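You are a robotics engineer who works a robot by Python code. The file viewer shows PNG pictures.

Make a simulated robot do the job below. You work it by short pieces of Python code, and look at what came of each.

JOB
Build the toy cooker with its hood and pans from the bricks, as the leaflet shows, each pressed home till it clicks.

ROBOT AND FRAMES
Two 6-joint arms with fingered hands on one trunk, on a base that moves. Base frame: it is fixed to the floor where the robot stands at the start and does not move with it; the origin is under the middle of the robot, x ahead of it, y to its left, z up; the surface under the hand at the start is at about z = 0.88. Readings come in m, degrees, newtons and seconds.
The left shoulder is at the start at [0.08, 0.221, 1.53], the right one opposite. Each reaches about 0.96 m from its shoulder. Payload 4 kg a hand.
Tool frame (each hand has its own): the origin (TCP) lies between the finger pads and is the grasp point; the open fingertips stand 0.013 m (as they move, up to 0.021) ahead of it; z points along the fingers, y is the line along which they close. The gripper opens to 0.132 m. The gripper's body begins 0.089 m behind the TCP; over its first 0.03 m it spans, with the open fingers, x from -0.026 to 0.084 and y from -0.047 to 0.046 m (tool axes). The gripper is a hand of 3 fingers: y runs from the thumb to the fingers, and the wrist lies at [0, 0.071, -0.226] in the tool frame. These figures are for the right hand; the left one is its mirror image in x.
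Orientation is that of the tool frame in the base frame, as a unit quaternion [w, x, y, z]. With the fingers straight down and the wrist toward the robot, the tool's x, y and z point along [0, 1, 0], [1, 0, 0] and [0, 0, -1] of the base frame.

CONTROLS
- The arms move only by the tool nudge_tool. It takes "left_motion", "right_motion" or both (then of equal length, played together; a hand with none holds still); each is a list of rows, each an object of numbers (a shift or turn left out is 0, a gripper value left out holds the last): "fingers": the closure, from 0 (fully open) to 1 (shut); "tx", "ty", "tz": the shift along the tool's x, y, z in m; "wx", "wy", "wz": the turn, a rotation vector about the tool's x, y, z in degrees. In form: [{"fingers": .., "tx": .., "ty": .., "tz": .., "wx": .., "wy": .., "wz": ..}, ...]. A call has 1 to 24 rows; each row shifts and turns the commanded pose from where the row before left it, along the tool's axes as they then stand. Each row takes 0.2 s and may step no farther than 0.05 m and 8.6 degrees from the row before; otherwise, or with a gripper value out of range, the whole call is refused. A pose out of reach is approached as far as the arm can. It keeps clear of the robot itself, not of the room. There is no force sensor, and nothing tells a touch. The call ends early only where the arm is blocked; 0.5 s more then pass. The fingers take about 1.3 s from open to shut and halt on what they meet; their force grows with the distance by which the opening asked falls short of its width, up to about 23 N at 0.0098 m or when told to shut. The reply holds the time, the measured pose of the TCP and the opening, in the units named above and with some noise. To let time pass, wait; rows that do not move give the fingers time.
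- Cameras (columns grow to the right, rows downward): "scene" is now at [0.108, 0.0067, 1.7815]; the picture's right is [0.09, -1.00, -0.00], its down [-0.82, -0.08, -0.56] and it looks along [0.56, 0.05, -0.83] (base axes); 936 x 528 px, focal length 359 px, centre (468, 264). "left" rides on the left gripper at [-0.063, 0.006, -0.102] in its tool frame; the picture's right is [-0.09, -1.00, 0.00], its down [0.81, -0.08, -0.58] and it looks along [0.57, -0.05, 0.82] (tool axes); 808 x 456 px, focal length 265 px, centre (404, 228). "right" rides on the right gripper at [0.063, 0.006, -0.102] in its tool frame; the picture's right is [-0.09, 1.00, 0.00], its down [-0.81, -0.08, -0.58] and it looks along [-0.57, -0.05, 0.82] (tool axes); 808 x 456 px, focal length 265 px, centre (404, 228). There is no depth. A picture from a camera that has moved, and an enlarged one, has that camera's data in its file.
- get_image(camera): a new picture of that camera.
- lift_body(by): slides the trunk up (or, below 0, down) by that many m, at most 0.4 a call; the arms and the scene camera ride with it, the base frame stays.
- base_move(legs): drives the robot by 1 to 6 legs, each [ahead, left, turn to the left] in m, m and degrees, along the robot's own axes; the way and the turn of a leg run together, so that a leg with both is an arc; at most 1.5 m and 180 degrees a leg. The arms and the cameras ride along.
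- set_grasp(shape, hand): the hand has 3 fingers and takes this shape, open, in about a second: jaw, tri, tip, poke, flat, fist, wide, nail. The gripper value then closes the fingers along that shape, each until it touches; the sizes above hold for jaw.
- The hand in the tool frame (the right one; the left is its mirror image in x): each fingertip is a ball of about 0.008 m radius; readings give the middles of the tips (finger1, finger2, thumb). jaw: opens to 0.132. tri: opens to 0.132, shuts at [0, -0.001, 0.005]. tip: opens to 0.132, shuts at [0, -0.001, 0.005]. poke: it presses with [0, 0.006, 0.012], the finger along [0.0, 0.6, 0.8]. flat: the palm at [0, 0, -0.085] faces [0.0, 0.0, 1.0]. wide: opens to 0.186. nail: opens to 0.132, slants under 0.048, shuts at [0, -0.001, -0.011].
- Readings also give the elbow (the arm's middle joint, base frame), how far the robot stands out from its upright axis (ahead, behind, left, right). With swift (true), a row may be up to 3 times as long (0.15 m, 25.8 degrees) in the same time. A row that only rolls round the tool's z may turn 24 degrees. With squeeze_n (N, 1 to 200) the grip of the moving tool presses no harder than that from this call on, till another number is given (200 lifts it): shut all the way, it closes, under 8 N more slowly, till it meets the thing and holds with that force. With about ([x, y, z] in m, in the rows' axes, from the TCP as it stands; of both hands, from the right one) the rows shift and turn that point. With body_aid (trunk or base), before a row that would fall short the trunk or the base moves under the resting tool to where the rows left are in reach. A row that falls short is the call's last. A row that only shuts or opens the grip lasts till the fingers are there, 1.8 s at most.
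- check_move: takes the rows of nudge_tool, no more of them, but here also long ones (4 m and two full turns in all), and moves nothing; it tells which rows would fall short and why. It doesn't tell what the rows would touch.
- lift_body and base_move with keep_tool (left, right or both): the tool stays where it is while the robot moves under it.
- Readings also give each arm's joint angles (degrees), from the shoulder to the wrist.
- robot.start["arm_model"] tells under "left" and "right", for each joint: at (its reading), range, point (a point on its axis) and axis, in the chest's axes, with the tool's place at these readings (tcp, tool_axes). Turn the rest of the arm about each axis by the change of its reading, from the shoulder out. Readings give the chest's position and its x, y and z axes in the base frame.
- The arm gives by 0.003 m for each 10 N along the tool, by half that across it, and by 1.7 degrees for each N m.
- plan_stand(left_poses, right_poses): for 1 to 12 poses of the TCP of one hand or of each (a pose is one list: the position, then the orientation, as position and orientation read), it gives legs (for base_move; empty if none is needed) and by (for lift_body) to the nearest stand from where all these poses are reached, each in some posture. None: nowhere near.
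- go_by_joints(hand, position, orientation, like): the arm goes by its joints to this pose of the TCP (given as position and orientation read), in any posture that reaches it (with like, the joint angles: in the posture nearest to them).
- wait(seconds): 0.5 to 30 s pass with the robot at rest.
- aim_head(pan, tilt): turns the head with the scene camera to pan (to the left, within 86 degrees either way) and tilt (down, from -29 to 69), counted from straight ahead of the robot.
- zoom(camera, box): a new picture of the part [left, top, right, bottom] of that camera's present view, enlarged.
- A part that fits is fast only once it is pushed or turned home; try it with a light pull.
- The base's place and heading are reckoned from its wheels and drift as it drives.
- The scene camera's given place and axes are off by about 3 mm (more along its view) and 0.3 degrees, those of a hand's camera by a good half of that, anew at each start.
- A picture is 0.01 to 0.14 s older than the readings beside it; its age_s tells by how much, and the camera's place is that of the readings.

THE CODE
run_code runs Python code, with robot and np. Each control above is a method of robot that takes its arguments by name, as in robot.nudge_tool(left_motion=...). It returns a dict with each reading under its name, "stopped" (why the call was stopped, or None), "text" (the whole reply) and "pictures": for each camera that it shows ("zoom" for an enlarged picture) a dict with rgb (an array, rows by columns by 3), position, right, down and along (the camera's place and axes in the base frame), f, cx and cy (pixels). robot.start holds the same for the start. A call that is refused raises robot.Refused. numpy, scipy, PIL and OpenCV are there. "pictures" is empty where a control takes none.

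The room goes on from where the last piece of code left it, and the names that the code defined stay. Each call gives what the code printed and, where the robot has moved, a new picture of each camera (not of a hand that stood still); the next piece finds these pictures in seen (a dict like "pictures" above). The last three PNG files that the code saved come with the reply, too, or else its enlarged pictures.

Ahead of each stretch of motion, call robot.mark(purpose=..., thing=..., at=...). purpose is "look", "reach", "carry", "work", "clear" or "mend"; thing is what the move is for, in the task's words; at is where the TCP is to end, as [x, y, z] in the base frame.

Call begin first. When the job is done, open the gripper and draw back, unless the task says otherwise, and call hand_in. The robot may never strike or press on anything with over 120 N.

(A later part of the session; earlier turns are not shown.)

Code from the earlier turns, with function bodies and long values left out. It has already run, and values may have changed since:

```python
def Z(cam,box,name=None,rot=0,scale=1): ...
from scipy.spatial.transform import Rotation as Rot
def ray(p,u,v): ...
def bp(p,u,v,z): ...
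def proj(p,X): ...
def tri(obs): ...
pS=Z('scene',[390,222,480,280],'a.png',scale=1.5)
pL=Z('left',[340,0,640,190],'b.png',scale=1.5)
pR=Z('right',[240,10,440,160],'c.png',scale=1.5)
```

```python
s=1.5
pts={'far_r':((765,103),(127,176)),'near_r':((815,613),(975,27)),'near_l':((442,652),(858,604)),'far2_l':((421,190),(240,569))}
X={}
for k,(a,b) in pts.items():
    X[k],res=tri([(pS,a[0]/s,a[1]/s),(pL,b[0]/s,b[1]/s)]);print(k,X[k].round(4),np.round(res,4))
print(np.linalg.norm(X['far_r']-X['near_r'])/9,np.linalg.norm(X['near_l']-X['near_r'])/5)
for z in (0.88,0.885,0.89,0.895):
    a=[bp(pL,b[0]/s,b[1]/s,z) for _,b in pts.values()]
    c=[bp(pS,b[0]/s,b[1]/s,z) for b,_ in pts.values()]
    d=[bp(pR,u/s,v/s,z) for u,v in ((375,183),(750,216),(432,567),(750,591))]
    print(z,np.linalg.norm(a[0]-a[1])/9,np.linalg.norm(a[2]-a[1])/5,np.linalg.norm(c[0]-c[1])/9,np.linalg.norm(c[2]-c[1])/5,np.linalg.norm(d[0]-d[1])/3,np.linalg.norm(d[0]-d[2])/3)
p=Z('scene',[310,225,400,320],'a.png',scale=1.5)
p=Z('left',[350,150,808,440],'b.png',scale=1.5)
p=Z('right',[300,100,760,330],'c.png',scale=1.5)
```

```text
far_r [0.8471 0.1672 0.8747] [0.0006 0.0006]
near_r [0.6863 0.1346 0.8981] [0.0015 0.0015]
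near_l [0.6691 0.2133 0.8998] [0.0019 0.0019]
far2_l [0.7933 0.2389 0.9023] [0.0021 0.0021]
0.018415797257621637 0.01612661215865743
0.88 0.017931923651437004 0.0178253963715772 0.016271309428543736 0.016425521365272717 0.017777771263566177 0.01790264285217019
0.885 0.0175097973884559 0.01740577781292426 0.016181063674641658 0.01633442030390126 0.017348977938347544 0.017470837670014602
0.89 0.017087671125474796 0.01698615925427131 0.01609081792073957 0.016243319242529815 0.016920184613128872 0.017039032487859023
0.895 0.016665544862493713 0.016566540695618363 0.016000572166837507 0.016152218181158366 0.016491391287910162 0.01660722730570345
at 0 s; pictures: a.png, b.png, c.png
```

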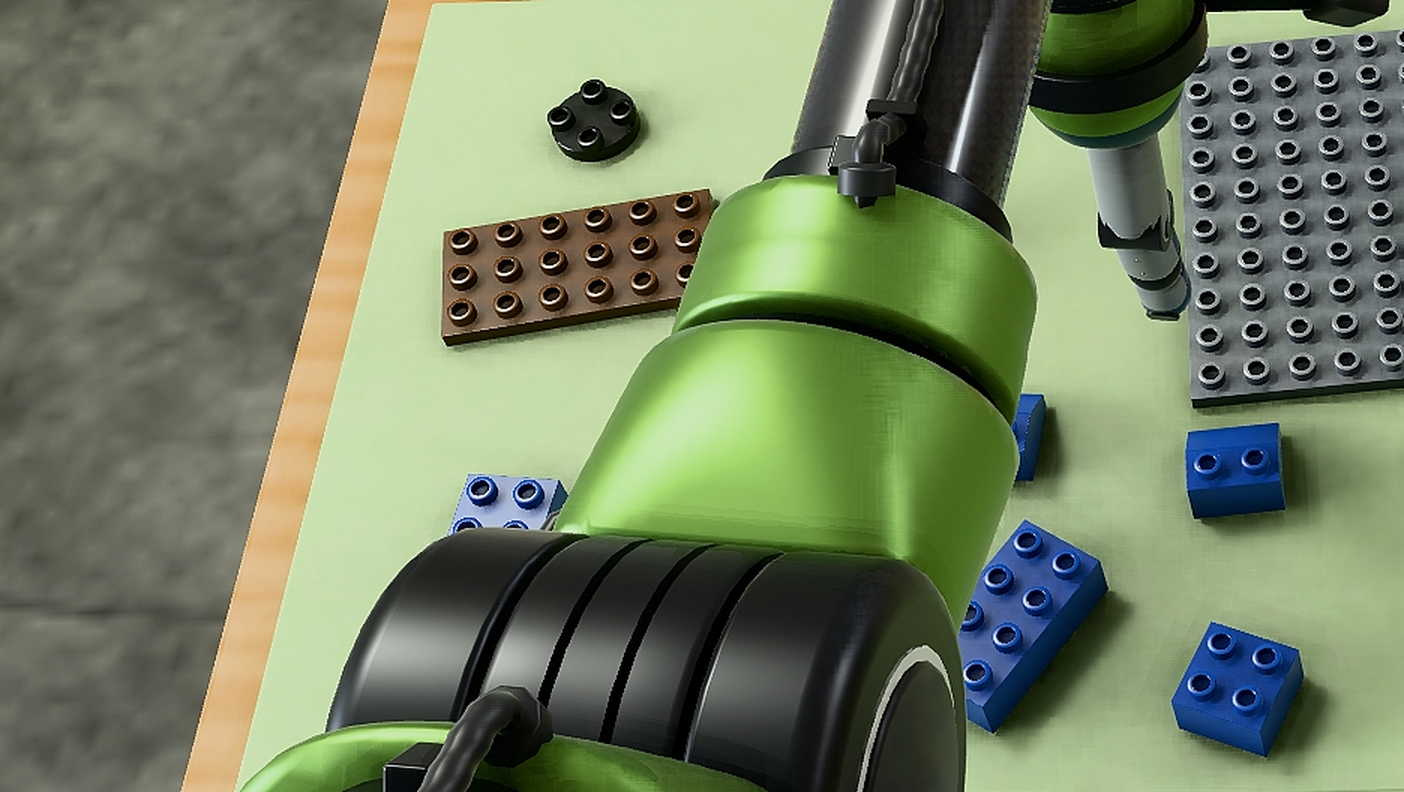

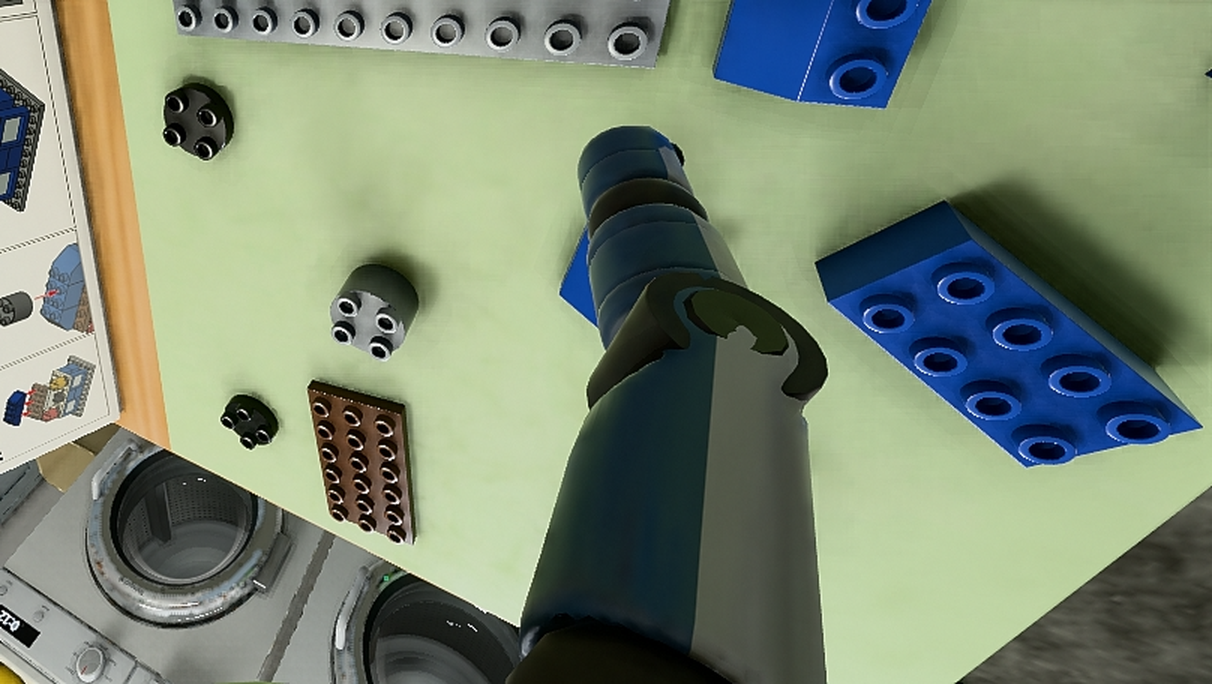

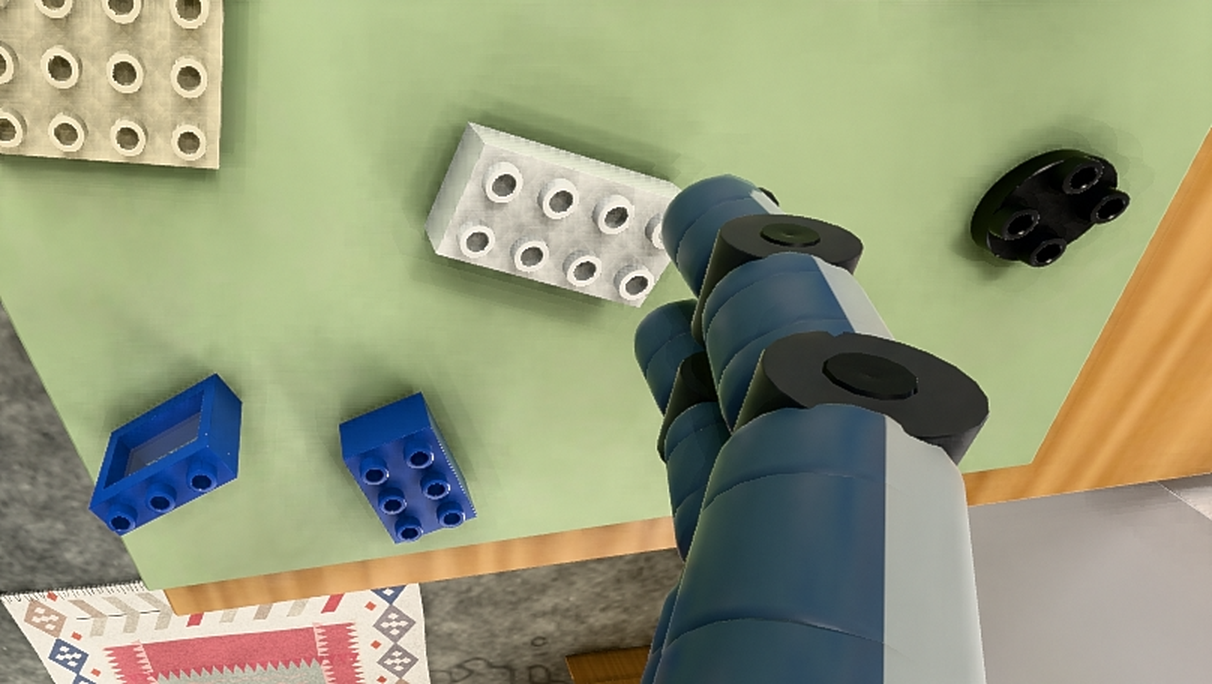

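```python
import time, os
print(os.cpu_count())
from scipy.optimize import least_squares
AM=robot.start['arm_model']
def q2R(q): return Rot.from_quat([q[1],q[2],q[3],q[0]]).as_matrix()
def R2q(R):
    q=Rot.from_matrix(R).as_quat(); return [q[3],q[0],q[1],q[2]]
def rodr(a,t):
    a=np.asarray(a,float);K=np.array([[0,-a[2],a[1]],[a[2],0,-a[0]],[-a[1],a[0],0]])
    return np.eye(3)+np.sin(t)*K+(1-np.cos(t))*K@K
JI=[0,1,3,4,5,6]
def fk(hand,q,full=False):
    m=AM[hand];R=np.eye(3);t=np.zeros(3);P=[]
    for j,qq in zip(JI,q):
        a=np.array(m['axis'][j]);a=a/np.linalg.norm(a);p=np.array(m['point'][j])
        P.append((R@p+t,R@a))
        Rj=rodr(a,np.radians(qq-m['at'][j]))
        t=t+R@(p-Rj@p);R=R@Rj
    T=R@np.array(m['tcp'])+t;RR=R@np.array(m['tool_axes']).T
    return (T,RR,P) if full else (T,RR)
def ik(hand,pos,R,chest,q0,iters=60):
    # chest = (x,y,z,heading)
    Rc=rodr([0,0,1],np.radians(chest[3]))
    pt=Rc.T@(np.array(pos)-np.array(chest[:3]));Rt=Rc.T@R
    q=np.array(q0,float);rg=np.array([AM[hand]['range'][j] for j in JI])
    for i in range(iters):
        T,RR,P=fk(hand,q,True)
        e=np.r_[pt-T,0.2*Rot.from_matrix(Rt@RR.T).as_rotvec()]
        if np.linalg.norm(e)<2e-5: break
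        J=np.array([np.r_[np.cross(a,T-p),0.2*a] for p,a in P]).T
        dq=np.degrees(np.linalg.solve(J.T@J+1e-5*np.eye(6),J.T@e))
        dq*=min(1,20/np.abs(dq).max())
        q=np.clip(q+dq,rg[:,0],rg[:,1])
    marg=np.minimum(q-rg[:,0],rg[:,1]-q)
    return q,np.linalg.norm(e),marg
def Rdown(yaw):
    # yaw: direction of tool y (thumb -> fingers) in base frame, degrees
    y=np.array([np.cos(np.radians(yaw)),np.sin(np.radians(yaw)),0]);z=np.array([0,0,-1.]);return np.stack([np.cross(y,z),y,z],1)
print(Rdown(0))
p0=robot.start['pictures']['scene']
for n,(u,v,z) in dict(edge=(470,322,0.885),edgeL=(297,328,0.885),edgeR=(600,318,0.885),shelf=(470,398,0),leafR=(452,215,0.885),leafL=(325,216,0.885),W1=(463,242,0.93),W2=(584,277,0.93),B24a=(393,298,0.912),B24b=(526,230,0.912),B23a=(496,234,0.912),B23b=(486,256,0.912),B23d=(332,287,0.912),T1=(518,253,0.9),T2=(540,296,0.9),K2=(342,238,0.9),R=(456,233,0.912),Br=(340,257,0.9),S1=(419,280,0.912),B22=(420,306,0.912),BP=(429,250,0.9)).items():
    print(n,bp(p0,u,v,z).round(3))
```

```text
2
[[-0.  1.  0.]
 [ 1.  0.  0.]
 [ 0.  0. -1.]]
edge [0.524 0.04  0.885]
edgeL [0.464 0.501 0.885]
edgeR [ 0.568 -0.313  0.885]
shelf [0.54  0.037 0.   ]
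leafR [0.904 0.133 0.885]
leafL [0.861 0.552 0.885]
W1 [0.76  0.082 0.93 ]
W2 [ 0.668 -0.267  0.93 ]
B24a [0.563 0.255 0.912]
B24b [ 0.839 -0.108  0.912]
B23a [ 0.814 -0.016  0.912]
B23b [0.728 0.01  0.912]
B23d [0.582 0.433 0.912]
T1 [ 0.756 -0.086  0.9  ]
T2 [ 0.613 -0.149  0.9  ]
K2 [0.764 0.461 0.9  ]
R [0.807 0.108 0.912]
Br [0.693 0.446 0.9  ]
S1 [0.627 0.194 0.912]
B22 [0.546 0.177 0.912]
BP [0.743 0.184 0.9  ]
at 0 s; pictures: none, as the robot has not moved
```

```python
def seed(hand,yaw):
    return None
def scan(hand,pos,chest,yaws):
    out=[]
    for yw in yaws:
        best=None
        for q0 in ([0,50,40,0,-20,0],[0,50,40,60,-60,90],[0,50,40,-60,-60,-90],[0,50,40,0,-100,0],[0,50,40,60,-60,-90],[0,50,40,-60,-60,90],[0,50,40,0,-20,160],[0,50,40,0,-20,-160]):
            q,e,m=ik(hand,pos,Rdown(yw),chest,q0,40)
            if e<1e-4 and q[4]<0:
                if best is None or m.min()>best[1].min(): best=(q,m)
                if m.min()>8: break
        out.append(best)
    return out
yaws=list(range(-180,180,30))
for chest in [(0.15,0.08,1.43,5),(0.15,0.08,1.35,5)]:
    print(chest, yaws)
    for hand,nm,pos in [('right','BPfar',(0.79,0.195,0.91)),('right','BPnear',(0.70,0.175,0.91)),('right','BPtop',(0.745,0.18,1.08)),('right','W2',(0.668,-0.267,0.91)),('right','K3',(0.87,-0.22,0.90)),('left','BPfar',(0.79,0.195,0.91)),('left','BPtop',(0.745,0.18,1.08)),('left','B22',(0.546,0.177,0.9)),('left','B23d',(0.58,0.43,0.9)),('left','W1',(0.76,0.08,0.9)),('left','K2',(0.764,0.46,0.9))]:
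        o=scan(hand,pos,chest,yaws)
        print(hand,nm,[None if b is None else int(b[1].min()) for b in o])
```

```text
(0.15, 0.08, 1.43, 5) [-180, -150, -120, -90, -60, -30, 0, 30, 60, 90, 120, 150]
right BPfar [31, None, 28, 38, 26, None, None, None, None, None, 25, 37]
right BPnear [31, None, 22, 31, 15, 0, None, None, None, None, 11, 27]
right BPtop [20, None, 16, 14, 0, None, None, None, None, None, None, 12]
right W2 [12, 30, 13, None, None, None, None, None, None, 16, 33, 6]
right K3 [2, 39, 35, 24, None, None, None, None, None, 29, 42, 20]
left BPfar [5, 39, 27, 13, 3, None, None, 3, 9, 23, 38, 15]
left BPtop [3, 16, 4, None, None, None, None, None, None, 2, 15, 6]
left B22 [17, 28, 9, None, None, None, None, None, None, 17, 29, 3]
left B23d [14, 6, 33, 16, None, None, None, None, None, None, 12, 30]
left W1 [19, 39, 23, 11, None, None, None, 8, 16, 31, 37, 1]
left K2 [11, 10, 40, 25, 10, 0, None, None, 0, 10, 25, 40]
(0.15, 0.08, 1.35, 5) [-180, -150, -120, -90, -60, -30, 0, 30, 60, 90, 120, 150]
right BPfar [25, None, 23, 28, 14, 3, None, None, None, 3, 13, 27]
right BPnear [26, None, 18, 21, 6, None, None, None, None, None, 2, 17]
right BPtop [13, None, 13, 6, None, None, None, None, None, None, None, 4]
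right W2 [9, 19, 3, None, None, None, None, None, None, 6, 21, 4]
right K3 [0, 33, 24, 11, 2, None, None, None, 5, 18, 32, 16]
left BPfar [3, 32, 18, 3, None, None, None, None, None, 14, 28, 12]
left BPtop [1, 7, None, None, None, None, None, None, None, None, 6, 4]
left B22 [13, 16, None, None, None, None, None, None, None, 6, 19, 1]
left B23d [10, 4, 21, 6, None, None, None, None, None, None, 2, 18]
left W1 [16, 28, 14, None, None, None, None, None, 6, 21, 31, 0]
left K2 [8, 7, 30, 15, 0, None, None, None, None, 0, 15, 30]
at 0 s; pictures: none, as the robot has not moved
```

```python
def allsol(hand,pos,R,chest):
    sols=[]
    for q0 in ([0,50,40,0,-60,0],[0,50,40,60,-60,90],[0,50,40,-60,-60,-90],[0,50,40,60,-60,-90],[0,50,40,-60,-60,90],[0,50,40,0,-30,160],[0,50,40,0,-30,-160],[0,50,40,120,60,60],[0,50,40,-120,60,-60],[0,50,40,120,60,-60],[0,50,40,-120,60,60]):
        q,e,m=ik(hand,pos,R,chest,q0,40)
        if e<1e-4 and not any(np.abs(q-s).max()<3 for s in sols): sols.append(q)
    return sols
chest=(0.15,0.08,1.46,5)
for hand,pos in (('right',(0.745,0.184,0.92)),('right',(0.70,-0.15,0.92)),('left',(0.745,0.184,0.92))):
  print(hand,pos)
  for yw in range(-180,180,30):
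    print(yw,[s.round().astype(int).tolist() for s in allsol(hand,pos,Rdown(yw),chest)])
```

```text
right (0.745, 0.184, 0.92)
-180 [[-31, 25, 73, -25, -66, -140], [-31, 25, 73, 155, 66, 40]]
-150 []
-120 [[-24, 24, 74, 22, -64, 145], [-24, 24, 74, -158, 64, -35]]
-90 [[-21, 29, 66, 36, -78, 114], [-21, 29, 66, -144, 78, -66]]
-60 [[-21, 36, 54, 40, -93, 87], [-21, 36, 54, -140, 93, -93]]
-30 [[-22, 46, 37, 34, -105, 59], [-22, 46, 37, -146, 105, -121]]
0 []
30 []
60 []
90 [[-33, 47, 34, -32, -106, -54], [-33, 47, 34, 148, 106, 126]]
120 [[-34, 38, 52, -39, -95, -83], [-34, 38, 52, 141, 95, 97]]
150 [[-34, 30, 65, -37, -80, -110], [-34, 30, 65, 143, 80, 70]]
right (0.7, -0.15, 0.92)
-180 []
-150 [[12, 3, 103, 24, -74, 142], [12, 3, 103, -156, 74, -38]]
-120 [[15, 8, 97, 37, -89, 114], [15, 8, 97, -143, 89, -66]]
-90 [[16, 13, 90, 41, -107, 90], [16, 13, 90, -139, 107, -90]]
-60 []
-30 []
0 []
30 []
60 []
90 [[-2, 12, 91, -41, -105, -94], [-2, 12, 91, 139, 105, 86]]
120 [[-1, 7, 98, -36, -87, -118], [-1, 7, 98, 144, 87, 62]]
150 [[2, 3, 103, -21, -72, -147], [2, 3, 103, 159, 72, 33]]
left (0.745, 0.184, 0.92)
-180 [[-20, 16, 85, -10, -63, -164]]
-150 [[-23, 19, 81, -30, -74, -130], [-23, 19, 81, 150, 74, 50]]
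-120 [[-25, 25, 73, -39, -90, -103], [-25, 25, 73, 141, 90, 77]]
-90 [[-25, 32, 62, -39, -105, -77], [-25, 32, 62, 141, 105, 103]]
-60 []
-30 []
0 []
30 []
60 [[-11, 33, 60, 38, -107, 73], [-11, 33, 60, -142, 107, -107]]
90 [[-10, 26, 71, 40, -92, 99], [-10, 26, 71, -140, 92, -81]]
120 [[-12, 20, 80, 32, -76, 126], [-12, 20, 80, -148, 76, -54]]
150 [[-15, 17, 85, 14, -64, 159]]
at 0 s; pictures: none, as the robot has not moved
```

```python
src=r'''
import numpy as np, cv2
from scipy.spatial.transform import Rotation as Rot
from scipy.ndimage import map_coordinates, gaussian_filter
from PIL import Image
G=dict(P=0.016,ro=0.0047,ri=0.0029,hs=0.0045,cl=0.0001,HB=0.0192,HP=0.0064)
def part(kind,nx,ny,h):
    return dict(kind=kind,nx=nx,ny=ny,h=h)
def studs(m):
    P=G['P'];S=[]
    for i in range(m['nx']):
        for j in range(m['ny']):
            if m['kind']=='slope' and i==1: continue   # slope falls toward +x
            S.append([(i-(m['nx']-1)/2)*P,(j-(m['ny']-1)/2)*P])
    return np.array(S)
def hgt(m): return m['h']
def samples(m,cam,body=True,nst=16,step=0.002):
    # local frame: origin bottom centre. cam: camera position in local frame. returns pts,tangents,tag
    P=G['P'];h=m['h'];pts=[];tan=[];tag=[]
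    S=studs(m);a=np.arange(nst)*2*np.pi/nst
    for s in S:
        for r,t in ((G['ro'],0),(G['ri'],1)):
            pts.append(np.c_[s[0]+r*np.cos(a),s[1]+r*np.sin(a),np.full(nst,h+G['hs'])]);tan.append(np.c_[-np.sin(a),np.cos(a),0*a]);tag+= [t]*nst
    def line(A,B,t):
        A=np.array(A,float);B=np.array(B,float);L=np.linalg.norm(B-A);n=max(2,int(L/step));f=(np.arange(n)+.5)/n
        pts.append(A+np.outer(f,B-A));tan.append(np.tile((B-A)/L,(n,1)));tag.extend([t]*n)
    X=m['nx']*P/2-G['cl'];Y=m['ny']*P/2-G['cl']
    if body:
      if m['kind']=='round':
        n=48;a=np.arange(n)*2*np.pi/n
        pts.append(np.c_[X*np.cos(a),X*np.sin(a),np.full(n,h)]);tan.append(np.c_[-np.sin(a),np.cos(a),0*a]);tag+=[2]*n
        vis=(cam[0]*np.cos(a)+cam[1]*np.sin(a))>X*1.3;a=a[vis]
        pts.append(np.c_[X*np.cos(a),X*np.sin(a),0*a]);tan.append(np.c_[-np.sin(a),np.cos(a),0*a]);tag+=[3]*len(a)
        d=np.hypot(cam[0],cam[1])
        if d>X*1.3:
            for sg in (1,-1):
                b=np.arctan2(cam[1],cam[0])+sg*np.arccos(X/d);line([X*np.cos(b),X*np.sin(b),0],[X*np.cos(b),X*np.sin(b),h],4)
      else:
        C=[(X,-Y),(X,Y),(-X,Y),(-X,-Y)];vis=[cam[0]>X,cam[1]>Y,cam[0]<-X,cam[1]<-Y]
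        hl=G.get('hl',0.0036)
        hh=[hl,hl,h,h] if m['kind']=='slope' else [h]*4
        for i in range(4):
            A=C[i];B=C[(i+1)%4]
            if m['kind']=='slope' and i in (1,3):
                y=A[1];line([X,y,hl],[0,y,h],2);line([0,y,h],[-X,y,h],2)
            else: line([*A,hh[i]],[*B,hh[(i+1)%4]],2)
            if vis[i]: line([*A,0],[*B,0],3)
            if vis[i] or vis[i-1]: line([*A,0],[*A,hh[i]],4)
        if m['kind']=='slope': line([0,-Y,h],[0,Y,h],2)
    pts=np.concatenate(pts);tan=np.concatenate(tan);tag=np.array(tag)
    # body edges hidden behind own studs
    keep=np.ones(len(pts),bool);idx=np.where(tag==2)[0]
    if len(idx):
        D=cam-pts[idx]
        for f in (0.1,0.4,0.7,1.0):
            Q=pts[idx]+D*((h+f*G['hs']-pts[idx,2])/D[:,2])[:,None]
            dd=np.linalg.norm(Q[:,None,:2]-S[None],axis=2).min(1)
            keep[idx[dd<G['ro']+0.0003]]=False
    return pts[keep],tan[keep],tag[keep]
def proj(p,X):
    X=np.atleast_2d(X)-np.array(p['position']);w=X@np.array(p['along'])
    return np.stack([p['cx']+p['f']*(X@np.array(p['right']))/w,p['cy']+p['f']*(X@np.array(p['down']))/w],1)
def T_of(x,y,z,yaw):
    T=np.eye(4);T[:3,:3]=Rot.from_euler('z',yaw,degrees=True).as_matrix();T[:3,3]=[x,y,z];return T
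def desc(T):
    e=Rot.from_matrix(T[:3,:3]).as_euler('ZYX',degrees=True)
    return 'xyz %.4f %.4f %.4f yaw %.2f pitch %.2f roll %.2f'%(*T[:3,3],*e)
def ap(T,X): return np.atleast_2d(X)@T[:3,:3].T+T[:3,3]
def hidden(cam,X,occ):
    # occ: list of ('box',T,half(3),zc) or ('cap',A,B,r); X world points
    H=np.zeros(len(X),bool)
    for o in occ:
        if o[0]=='box':
            Ti=np.linalg.inv(o[1]);A=ap(Ti,X);c=ap(Ti,cam)[0];D=c-A
            lo=np.array(o[2]);hi=np.array(o[3])
            with np.errstate(divide='ignore',invalid='ignore'):
                t1=(lo-A)/D;t2=(hi-A)/D
            tn=np.minimum(t1,t2).max(1);tf=np.maximum(t1,t2).min(1)
            H|=(tf>np.maximum(tn,0)+1e-4)&(tn<1)&(tf>0.003)
        else:
            A,B,r=o[1:];D=cam-X;L=np.linalg.norm(D,axis=1);D=D/L[:,None]
            for f in np.linspace(0,1,8):
                c=A+(B-A)*f;t=((c-X)*D).sum(1)
                H|=(np.linalg.norm(c-X-D*t[:,None],axis=1)<r)&(t>-0.002)&(t<L)
    return H
def prep(p):
    if '_im' not in p:
        im=np.sqrt(p['rgb'].astype(np.float32)/255.)
        p['_im']=[gaussian_filter(im[...,c],0.8) for c in range(3)]
    return p['_im']
PIX=-0.5
def fit(items,T,pics,dof='xyzRPY',rng=(0.002,0.001,0.0006,0.0004,0.0004),occ=(),body=True,tags=None,verbose=False,prior=None):
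    # items: list of (model, Tlocal); all rigid with T
    if isinstance(items,dict): items=[(items,np.eye(4))]
    T=T.copy();mask=np.array([c in dof for c in 'xyzRPY'])
    for rr in rng:
        rows=[];rhs=[];ws=[];TG=[];dbg=[]
        for p in pics:
            im=prep(p);cam=np.array(p['position']);Hh,Ww=im[0].shape
            Xs=[];Ts=[];tg=[]
            for k,(m,Tl) in enumerate(items):
                Tw=T@Tl;a,b,c=samples(m,ap(np.linalg.inv(Tw),cam)[0],body)
                X=ap(Tw,a);b=b@Tw[:3,:3].T
                oc=list(occ)+[boxocc(m2,T@T2) for k2,(m2,T2) in enumerate(items) if k2!=k]
                ok=~hidden(cam,X,oc) if oc else np.ones(len(X),bool)
                if tags is not None: ok&=np.isin(c,tags)
                Xs.append(X[ok]);Ts.append(b[ok]);tg.append(c[ok])
            X=np.concatenate(Xs);Tn=np.concatenate(Ts);tg=np.concatenate(tg)
            if len(X)==0: continue
            dep=(X-cam)@np.array(p['along']);U=proj(p,X);t2=proj(p,X+Tn*1e-4)-U;t2/=np.linalg.norm(t2,axis=1)[:,None]+1e-12
            N=np.c_[-t2[:,1],t2[:,0]];sc=p['f']/np.median(dep);K=max(2.0,rr*sc)
            ok=(U[:,0]>K+3)&(U[:,0]<Ww-K-3)&(U[:,1]>K+3)&(U[:,1]<Hh-K-3)&(dep>0.02)
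            X,U,N,t2,tg=X[ok],U[ok],N[ok],t2[ok],tg[ok]
            if len(X)==0: continue
            s=np.arange(-K-1,K+1.01,0.5)
            g=0
            for c in range(3):
                pr=0
                for o in (-1.,0,1.):
                    Q=U[:,None,:]+N[:,None,:]*s[None,:,None]+t2[:,None,:]*o+PIX
                    pr=pr+map_coordinates(im[c],[Q[...,1],Q[...,0]],order=1,mode='nearest')/3
                g=g+(pr[:,2:]-pr[:,:-2])**2
            g=np.sqrt(g);s=s[1:-1]
            gw=g*np.exp(-0.5*(s/(K*0.9))**2)
            i=np.clip(gw.argmax(1),1,len(s)-2);ar=np.arange(len(i))
            a,b,c=g[ar,i-1],g[ar,i],g[ar,i+1];den=a-2*b+c
            off=np.where(den<-1e-9,0.5*(a-c)/np.minimum(den,-1e-9),0).clip(-1,1)
            d=s[i]+0.5*off;w=np.clip((b-0.008)/0.04,0,1)*((b>=a*0.97)&(b>=c*0.97))
            J=np.zeros((len(X),6));c0=T[:3,3]
            for k in range(6):
                e=np.zeros(3);e[k%3]=1
                dX=e*1e-5 if k<3 else np.cross(e,X-c0)*1e-4
                J[:,k]=((proj(p,X+dX)-U)*N).sum(1)/(1e-5 if k<3 else 1e-4)
            rows.append(J/sc);rhs.append(d/sc);ws.append(w);TG.append(tg)
        J=np.concatenate(rows)[:,mask];d=np.concatenate(rhs);w0=np.concatenate(ws);TG=np.concatenate(TG)
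        w=w0.copy()
        for it in range(6):
            A=J.T@(J*w[:,None]);x=np.linalg.solve(A+np.diag(np.array([1e-3]*3+[1e-6]*3)[mask]),J.T@(w*d))
            r=d-J@x;sg=max(rr*0.35,0.00012);w=w0/(1+(r/sg)**2)**2
        dx=np.zeros(6);dx[mask]=x
        T[:3,:3]=Rot.from_rotvec(dx[3:]).as_matrix()@T[:3,:3];T[:3,3]+=dx[:3]
    info=dict(n=len(d),inl=float(((np.abs(r)<0.0002)&(w0>0.2)).mean()),rms=float(np.sqrt((w*r*r).sum()/w.sum())*1000))
    if verbose:
        for t in np.unique(TG):
            k=TG==t;print(' tag',t,k.sum(),'mean res mm %.3f'%(1000*(w[k]*r[k]).sum()/max(w[k].sum(),1e-9)),'w %.2f'%w[k].mean())
    return T,info
def boxocc(m,T):
    X=m['nx']*G['P']/2-0.0003;Y=m['ny']*G['P']/2-0.0003
    if m['kind']=='round': X*=0.9;Y*=0.9
    return ('box',T,[-X,-Y,0.0002],[X,Y,m['h']-0.0002])
def draw(p,objs,name,scale=1.5,occ=()):
    im=cv2.resize(p['rgb'],None,fx=scale,fy=scale,interpolation=cv2.INTER_CUBIC).copy();cam=np.array(p['position'])
    cols=[(255,0,255),(255,255,0),(0,255,255),(255,128,0)]
    for n,(items,T) in enumerate(objs):
        if isinstance(items,dict): items=[(items,np.eye(4))]
        for k,(m,Tl) in enumerate(items):
            Tw=T@Tl;a,b,c=samples(m,ap(np.linalg.inv(Tw),cam)[0],step=0.001);X=ap(Tw,a)
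            oc=list(occ)+[boxocc(m2,T@T2) for k2,(m2,T2) in enumerate(items) if k2!=k]
            if oc: X=X[~hidden(cam,X,oc)]
            X=X[(X-cam)@np.array(p['along'])>0.02]
            for u in proj(p,X)*scale:
                if abs(u).max()<5000: cv2.circle(im,(int((u[0]-.5)*16),int((u[1]-.5)*16)),16,cols[n%4],-1,cv2.LINE_AA,4)
    Image.fromarray(im).save(name)
'''
open('vis.py','w').write(src); exec(src)
BP=part('box',10,6,0.0064)
zt=0.9015
a=bp(pL,127/1.5,176/1.5,zt);b=bp(pL,975/1.5,27/1.5,zt);c=bp(pL,858/1.5,604/1.5,zt)
cen=(a+c)/2;yaw=np.degrees(np.arctan2(*(a-b)[1::-1]))
T0=T_of(cen[0],cen[1],zt-0.0109,yaw);print(desc(T0))
T1,info=fit(BP,T0,[pL],body=False,verbose=True);print(desc(T1),info)
draw(pL,[(BP,T1)],'a.png',2)
T2,info=fit(BP,T1,[pS],body=False,dof='xyY',rng=(0.005,0.004,0.003,0.002,0.001,0.0006,0.0004),verbose=True);print(desc(T2),info)
draw(pS,[(BP,T2)],'b.png',2)
```

```text
xyz 0.7486 0.1904 0.8906 yaw 11.76 pitch 0.00 roll 0.00
 tag 0 952 mean res mm -0.059 w 0.42
 tag 1 956 mean res mm 0.019 w 0.72
xyz 0.7480 0.1904 0.8924 yaw 11.87 pitch 0.04 roll 0.24 {'n': 1908, 'inl': 0.8721174004192872, 'rms': 0.06423854999859425}
 tag 0 960 mean res mm 0.007 w 0.06
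 tag 1 960 mean res mm -0.006 w 0.07
xyz 0.7510 0.1899 0.8924 yaw 11.78 pitch 0.04 roll 0.24 {'n': 1920, 'inl': 0.14479166666666668, 'rms': 0.09779621208577723}
at 0 s; pictures: a.png, b.png
```

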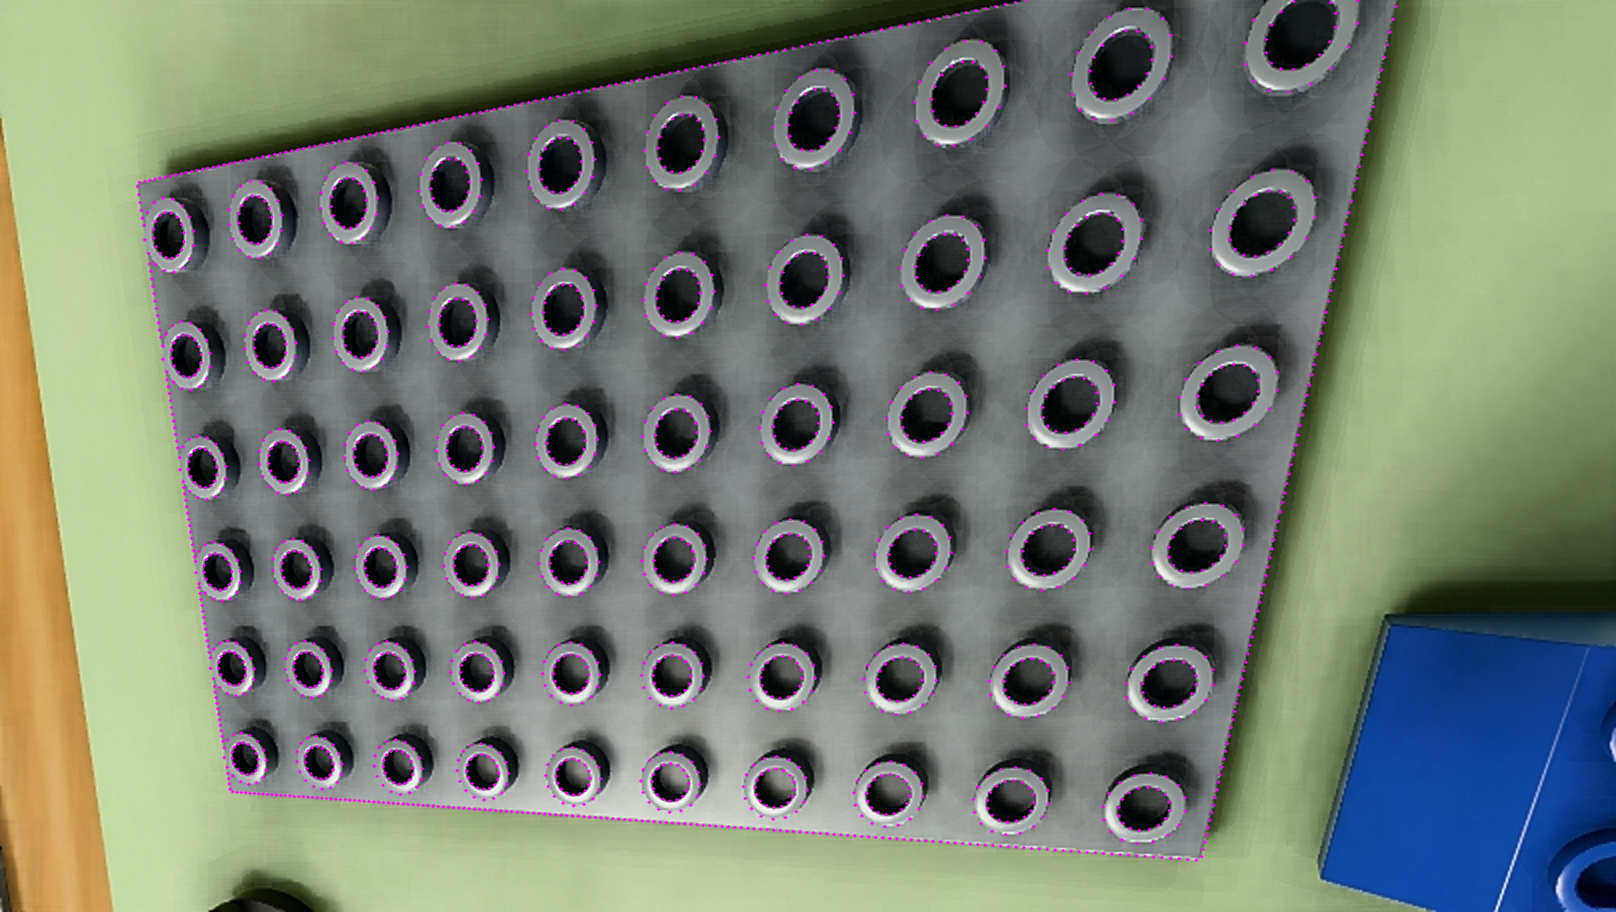

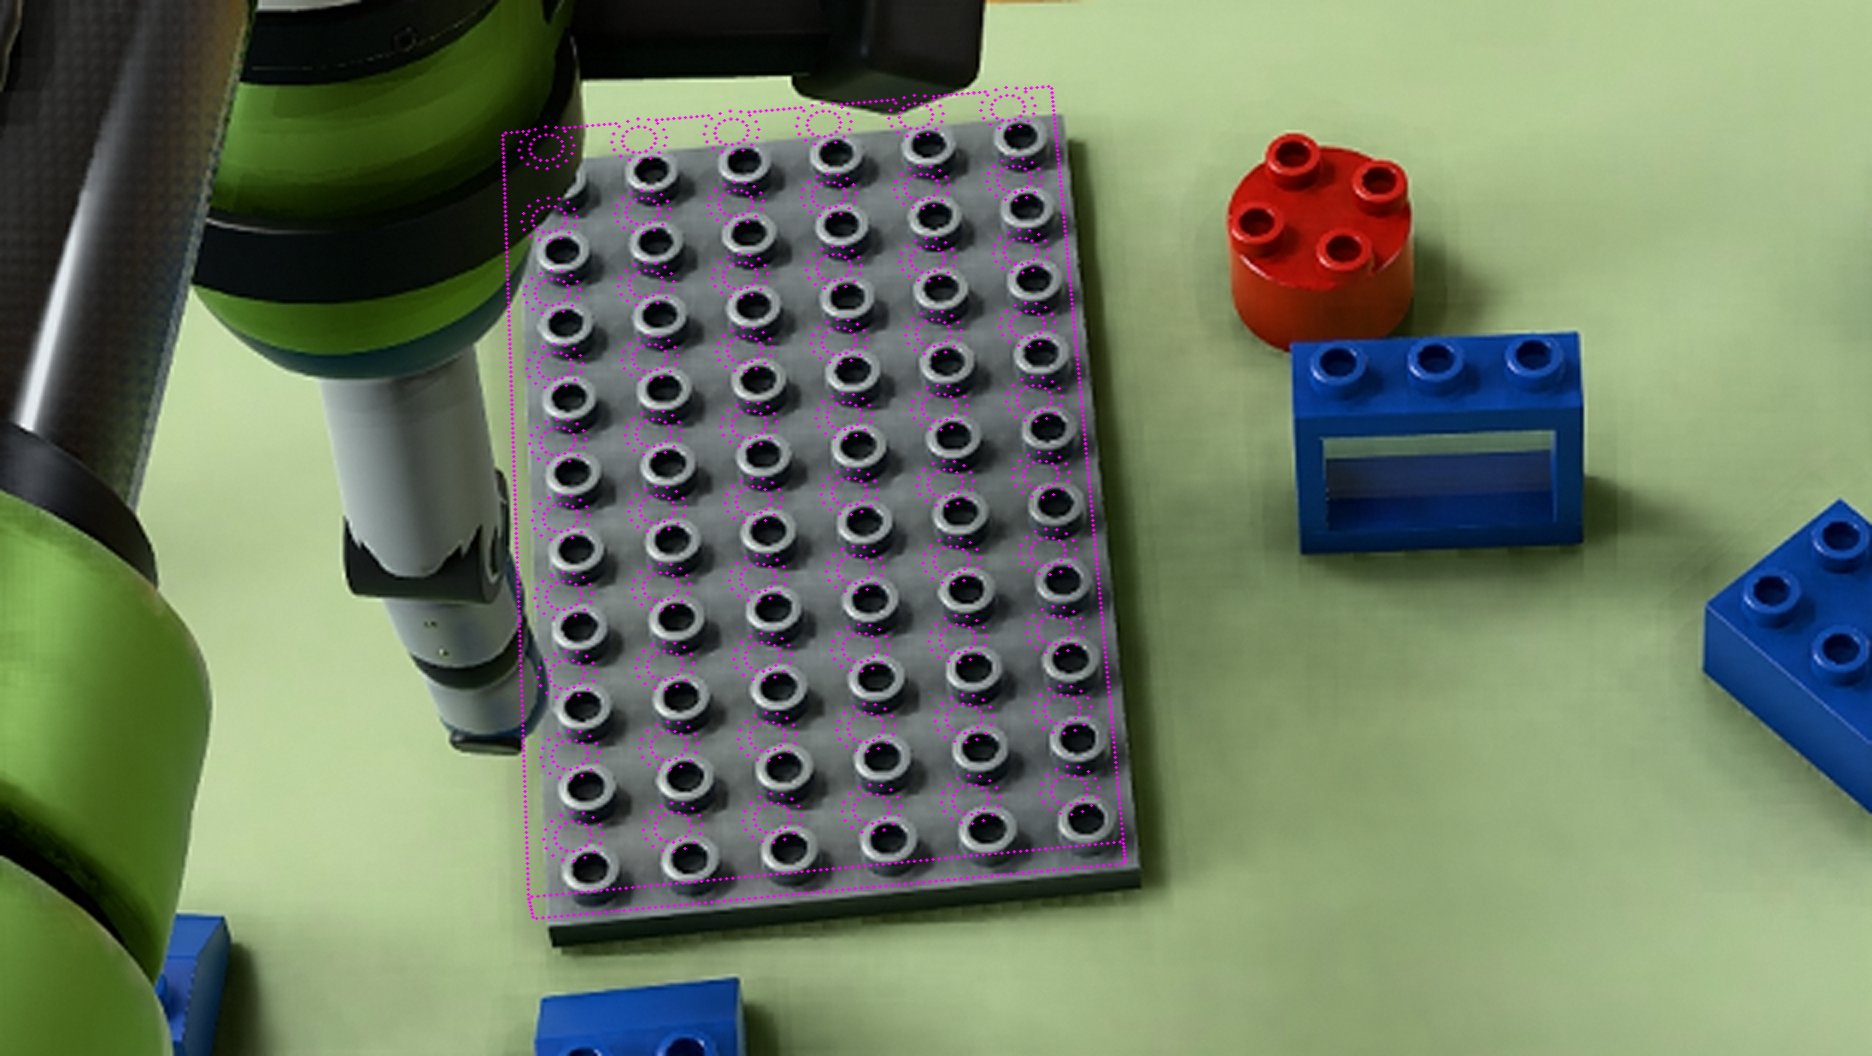

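```python
src2=r'''
def search(items,T,p,dxy=0.008,dyaw=10,sxy=0.001,syaw=2.5,body=True,occ=(),dz=0,blur=0.0005):
    if isinstance(items,dict): items=[(items,np.eye(4))]
    cam=np.array(p['position']);sc=p['f']/((T[:3,3]-cam)@np.array(p['along']))
    im=np.sqrt(p['rgb'].astype(np.float32)/255.)
    s=0.8
    gx=np.stack([gaussian_filter(im[...,c],s,order=(0,1)) for c in range(3)],-1);gy=np.stack([gaussian_filter(im[...,c],s,order=(1,0)) for c in range(3)],-1)
    a=(gx*gx).sum(-1);b=(gx*gy).sum(-1);c=(gy*gy).sum(-1);mag=np.sqrt(a+c)+1e-9
    k=np.clip((mag-0.004)/0.025,0,1)/mag**2
    sb=max(0.7,blur*sc);C2=gaussian_filter((a-c)*k,sb);S2=gaussian_filter(2*b*k,sb)
    Hh,Ww=mag.shape;best=(-1e9,T)
    g=np.arange(-dxy,dxy+1e-9,sxy);zs=np.arange(-dz,dz+1e-9,0.001) if dz else [0]
    D=np.array([(x,y,z) for x in g for y in g for z in zs])
    for yw in np.arange(-dyaw,dyaw+1e-9,syaw):
        Tt=T.copy();Tt[:3,:3]=Rot.from_euler('z',yw,degrees=True).as_matrix()@T[:3,:3]
        Xs=[];Ts=[]
        for kk,(m,Tl) in enumerate(items):
            Tw=Tt@Tl;a_,b_,c_=samples(m,ap(np.linalg.inv(Tw),cam)[0],body,nst=12,step=0.003);X=ap(Tw,a_)
            oc=list(occ)+[boxocc(m2,Tt@T2) for k2,(m2,T2) in enumerate(items) if k2!=kk]
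            ok=~hidden(cam,X,oc) if oc else np.ones(len(X),bool)
            Xs.append(X[ok]);Ts.append((b_@Tw[:3,:3].T)[ok])
        X=np.concatenate(Xs);Tn=np.concatenate(Ts)
        if len(X)>700: ii=np.random.RandomState(0).choice(len(X),700,False);X=X[ii];Tn=Tn[ii]
        t2=proj(p,X+Tn*1e-4)-proj(p,X);an=2*(np.arctan2(t2[:,1],t2[:,0])+np.pi/2)
        U=(proj(p,(X[None]+D[:,None]).reshape(-1,3))-0.5).round().astype(int).reshape(len(D),len(X),2)
        ok=(U[...,0]>=0)&(U[...,0]<Ww)&(U[...,1]>=0)&(U[...,1]<Hh)
        u=U[...,0].clip(0,Ww-1);v=U[...,1].clip(0,Hh-1)
        scv=((C2[v,u]*np.cos(an)+S2[v,u]*np.sin(an))*ok).mean(1);i=scv.argmax()
        if scv[i]>best[0]:
            Tb=Tt.copy();Tb[:3,3]+=D[i];best=(float(scv[i]),Tb)
    return best[1],best[0]
def corners(items,T,pad=0.004):
    if isinstance(items,dict): items=[(items,np.eye(4))]
    C=[]
    for m,Tl in items:
        X=m['nx']*G['P']/2+pad;Y=m['ny']*G['P']/2+pad
        C.append(ap(T@Tl,[[x,y,z] for x in (-X,X) for y in (-Y,Y) for z in (0,m['h']+G['hs'])]))
    return np.concatenate(C)
'''
open('vis2.py','w').write(src2); exec(src2)
SZ={'scene':(936,528),'left':(808,456),'right':(808,456)}
def look(cam): return robot.get_image(camera=cam)['pictures'][cam]
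def zoom_on(cam,X,full=None,maxz=6):
    if full is None: full=look(cam)
    W,H=SZ[cam];U=proj(full,X);lo=U.min(0);hi=U.max(0)
    lo=np.maximum(lo,0);hi=np.minimum(hi,[W,H]);c=(lo+hi)/2
    w=min(W,max(hi[0]-lo[0],(hi[1]-lo[1])*W/H,W/maxz));h=w*H/W
    x0=np.clip(c[0]-w/2,0,W-w);y0=np.clip(c[1]-h/2,0,H-h)
    return robot.zoom(camera=cam,box=[int(x0),int(y0),int(min(W,np.ceil(x0+w))),int(min(H,np.ceil(y0+h)))])['pictures']['zoom']
Ts,s_=search(BP,T1,pS,dxy=0.008,dyaw=0);Ts,info=fit(BP,Ts,[pS],dof='xyY',verbose=True);print(desc(Ts),info)
for hp in (0.005,0.0056,0.0064,0.007):
    m=part('box',10,6,hp);Tq=Ts.copy();Tq[2,3]+=0.0064-hp
    print(hp,fit(m,Tq,[pS],dof='xyY',rng=(0.0005,0.0004),verbose=True)[1])
Tb,info=fit(BP,T1,[pL],verbose=True);print(desc(Tb),info)
fR=look('right')
M=dict(W=part('box',3,1,0.0384),B24=part('box',4,2,0.0192),B23=part('box',3,2,0.0192),B22=part('box',2,2,0.0192),T=part('box',4,4,0.0064),K=part('round',2,2,0.0064),Rd=part('round',2,2,0.0192),Br=part('box',6,3,0.0064),S=part('slope',2,2,0.0192))
ZM=0.8924
out=[]
for k,m,(u,v) in (('Wh1',M['B24'],(514,172)),('B23c',M['B23'],(459,270)),('W2',M['W'],(366,272))):
    X=bp(fR,u,v,ZM+m['h']+0.0045);T=T_of(X[0],X[1],ZM,0)
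    p=zoom_on('right',corners(m,T,0.012),fR)
    T,s_=search(m,T,p,dxy=0.008,dyaw=90,sxy=0.0013,syaw=4)
    T,info=fit(m,T,[p],verbose=True);print(k,desc(T),info,s_)
    draw(p,[(m,T)],k+'.png')
```

```text
tag 0 960 mean res mm -0.025 w 0.33
 tag 1 960 mean res mm -0.020 w 0.37
 tag 2 234 mean res mm -0.058 w 0.20
 tag 3 47 mean res mm -0.052 w 0.00
 tag 4 6 mean res mm -0.184 w 0.02
xyz 0.7450 0.1864 0.8924 yaw 12.06 pitch 0.04 roll 0.24 {'n': 2207, 'inl': 0.5971907566832805, 'rms': 0.08756577343411913}
 tag 0 960 mean res mm -0.024 w 0.33
 tag 1 960 mean res mm -0.019 w 0.37
 tag 2 234 mean res mm -0.056 w 0.20
 tag 3 47 mean res mm -0.020 w 0.62
 tag 4 4 mean res mm -0.292 w 0.02
0.005 {'n': 2205, 'inl': 0.6108843537414966, 'rms': 0.08659147551623204}
 tag 0 960 mean res mm -0.025 w 0.33
 tag 1 960 mean res mm -0.019 w 0.36
 tag 2 234 mean res mm -0.057 w 0.19
 tag 3 47 mean res mm -0.330 w 0.01
 tag 4 4 mean res mm -0.255 w 0.01
0.0056 {'n': 2205, 'inl': 0.5918367346938775, 'rms': 0.08769762701473661}
 tag 0 960 mean res mm -0.025 w 0.33
 tag 1 960 mean res mm -0.020 w 0.36
 tag 2 234 mean res mm -0.057 w 0.19
 tag 3 47 mean res mm -0.051 w 0.00
 tag 4 6 mean res mm -0.193 w 0.02
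0.0064 {'n': 2207, 'inl': 0.5917535115541459, 'rms': 0.08748003410169658}
 tag 0 960 mean res mm -0.025 w 0.33
 tag 1 960 mean res mm -0.019 w 0.36
 tag 2 234 mean res mm -0.057 w 0.20
 tag 3 47 mean res mm 0.207 w 0.01
 tag 4 6 mean res mm -0.010 w 0.03
0.007 {'n': 2207, 'inl': 0.5908473040326234, 'rms': 0.08744995418853045}
 tag 0 952 mean res mm -0.059 w 0.42
 tag 1 956 mean res mm 0.019 w 0.72
 tag 2 217 mean res mm -0.005 w 0.56
xyz 0.7480 0.1904 0.8923 yaw 11.86 pitch 0.00 roll 0.19 {'n': 2125, 'inl': 0.8762352941176471, 'rms': 0.06467534954019002}
 tag 0 128 mean res mm -0.029 w 0.38
 tag 1 128 mean res mm 0.016 w 0.70
 tag 2 88 mean res mm 0.000 w 0.44
 tag 3 46 mean res mm -0.000 w 0.94
 tag 4 27 mean res mm -0.005 w 0.36
Wh1 xyz 0.7357 -0.2071 0.8894 yaw -20.67 pitch -0.48 roll -0.32 {'n': 417, 'inl': 0.7673860911270983, 'rms': 0.051566454696455814} 0.30747607809708993
 tag 0 96 mean res mm -0.013 w 0.35
 tag 1 96 mean res mm 0.014 w 0.47
 tag 2 68 mean res mm -0.002 w 0.48
 tag 3 38 mean res mm -0.007 w 0.86
 tag 4 27 mean res mm -0.047 w 0.34
B23c xyz 0.6956 -0.3024 0.8876 yaw -67.58 pitch -0.65 roll -0.45 {'n': 325, 'inl': 0.7169230769230769, 'rms': 0.06788735677861174} 0.44075852879520266
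 tag 0 48 mean res mm -0.015 w 0.38
 tag 1 48 mean res mm 0.028 w 0.53
 tag 2 52 mean res mm -0.011 w 0.41
 tag 3 30 mean res mm 0.009 w 0.89
 tag 4 57 mean res mm 0.006 w 0.45
W2 xyz 0.6130 -0.2770 0.8885 yaw 28.55 pitch 0.19 roll -0.12 {'n': 235, 'inl': 0.723404255319149, 'rms': 0.05889811906489215} 0.3729894651217921
at 0 s; pictures: Wh1.png, B23c.png, W2.png
```

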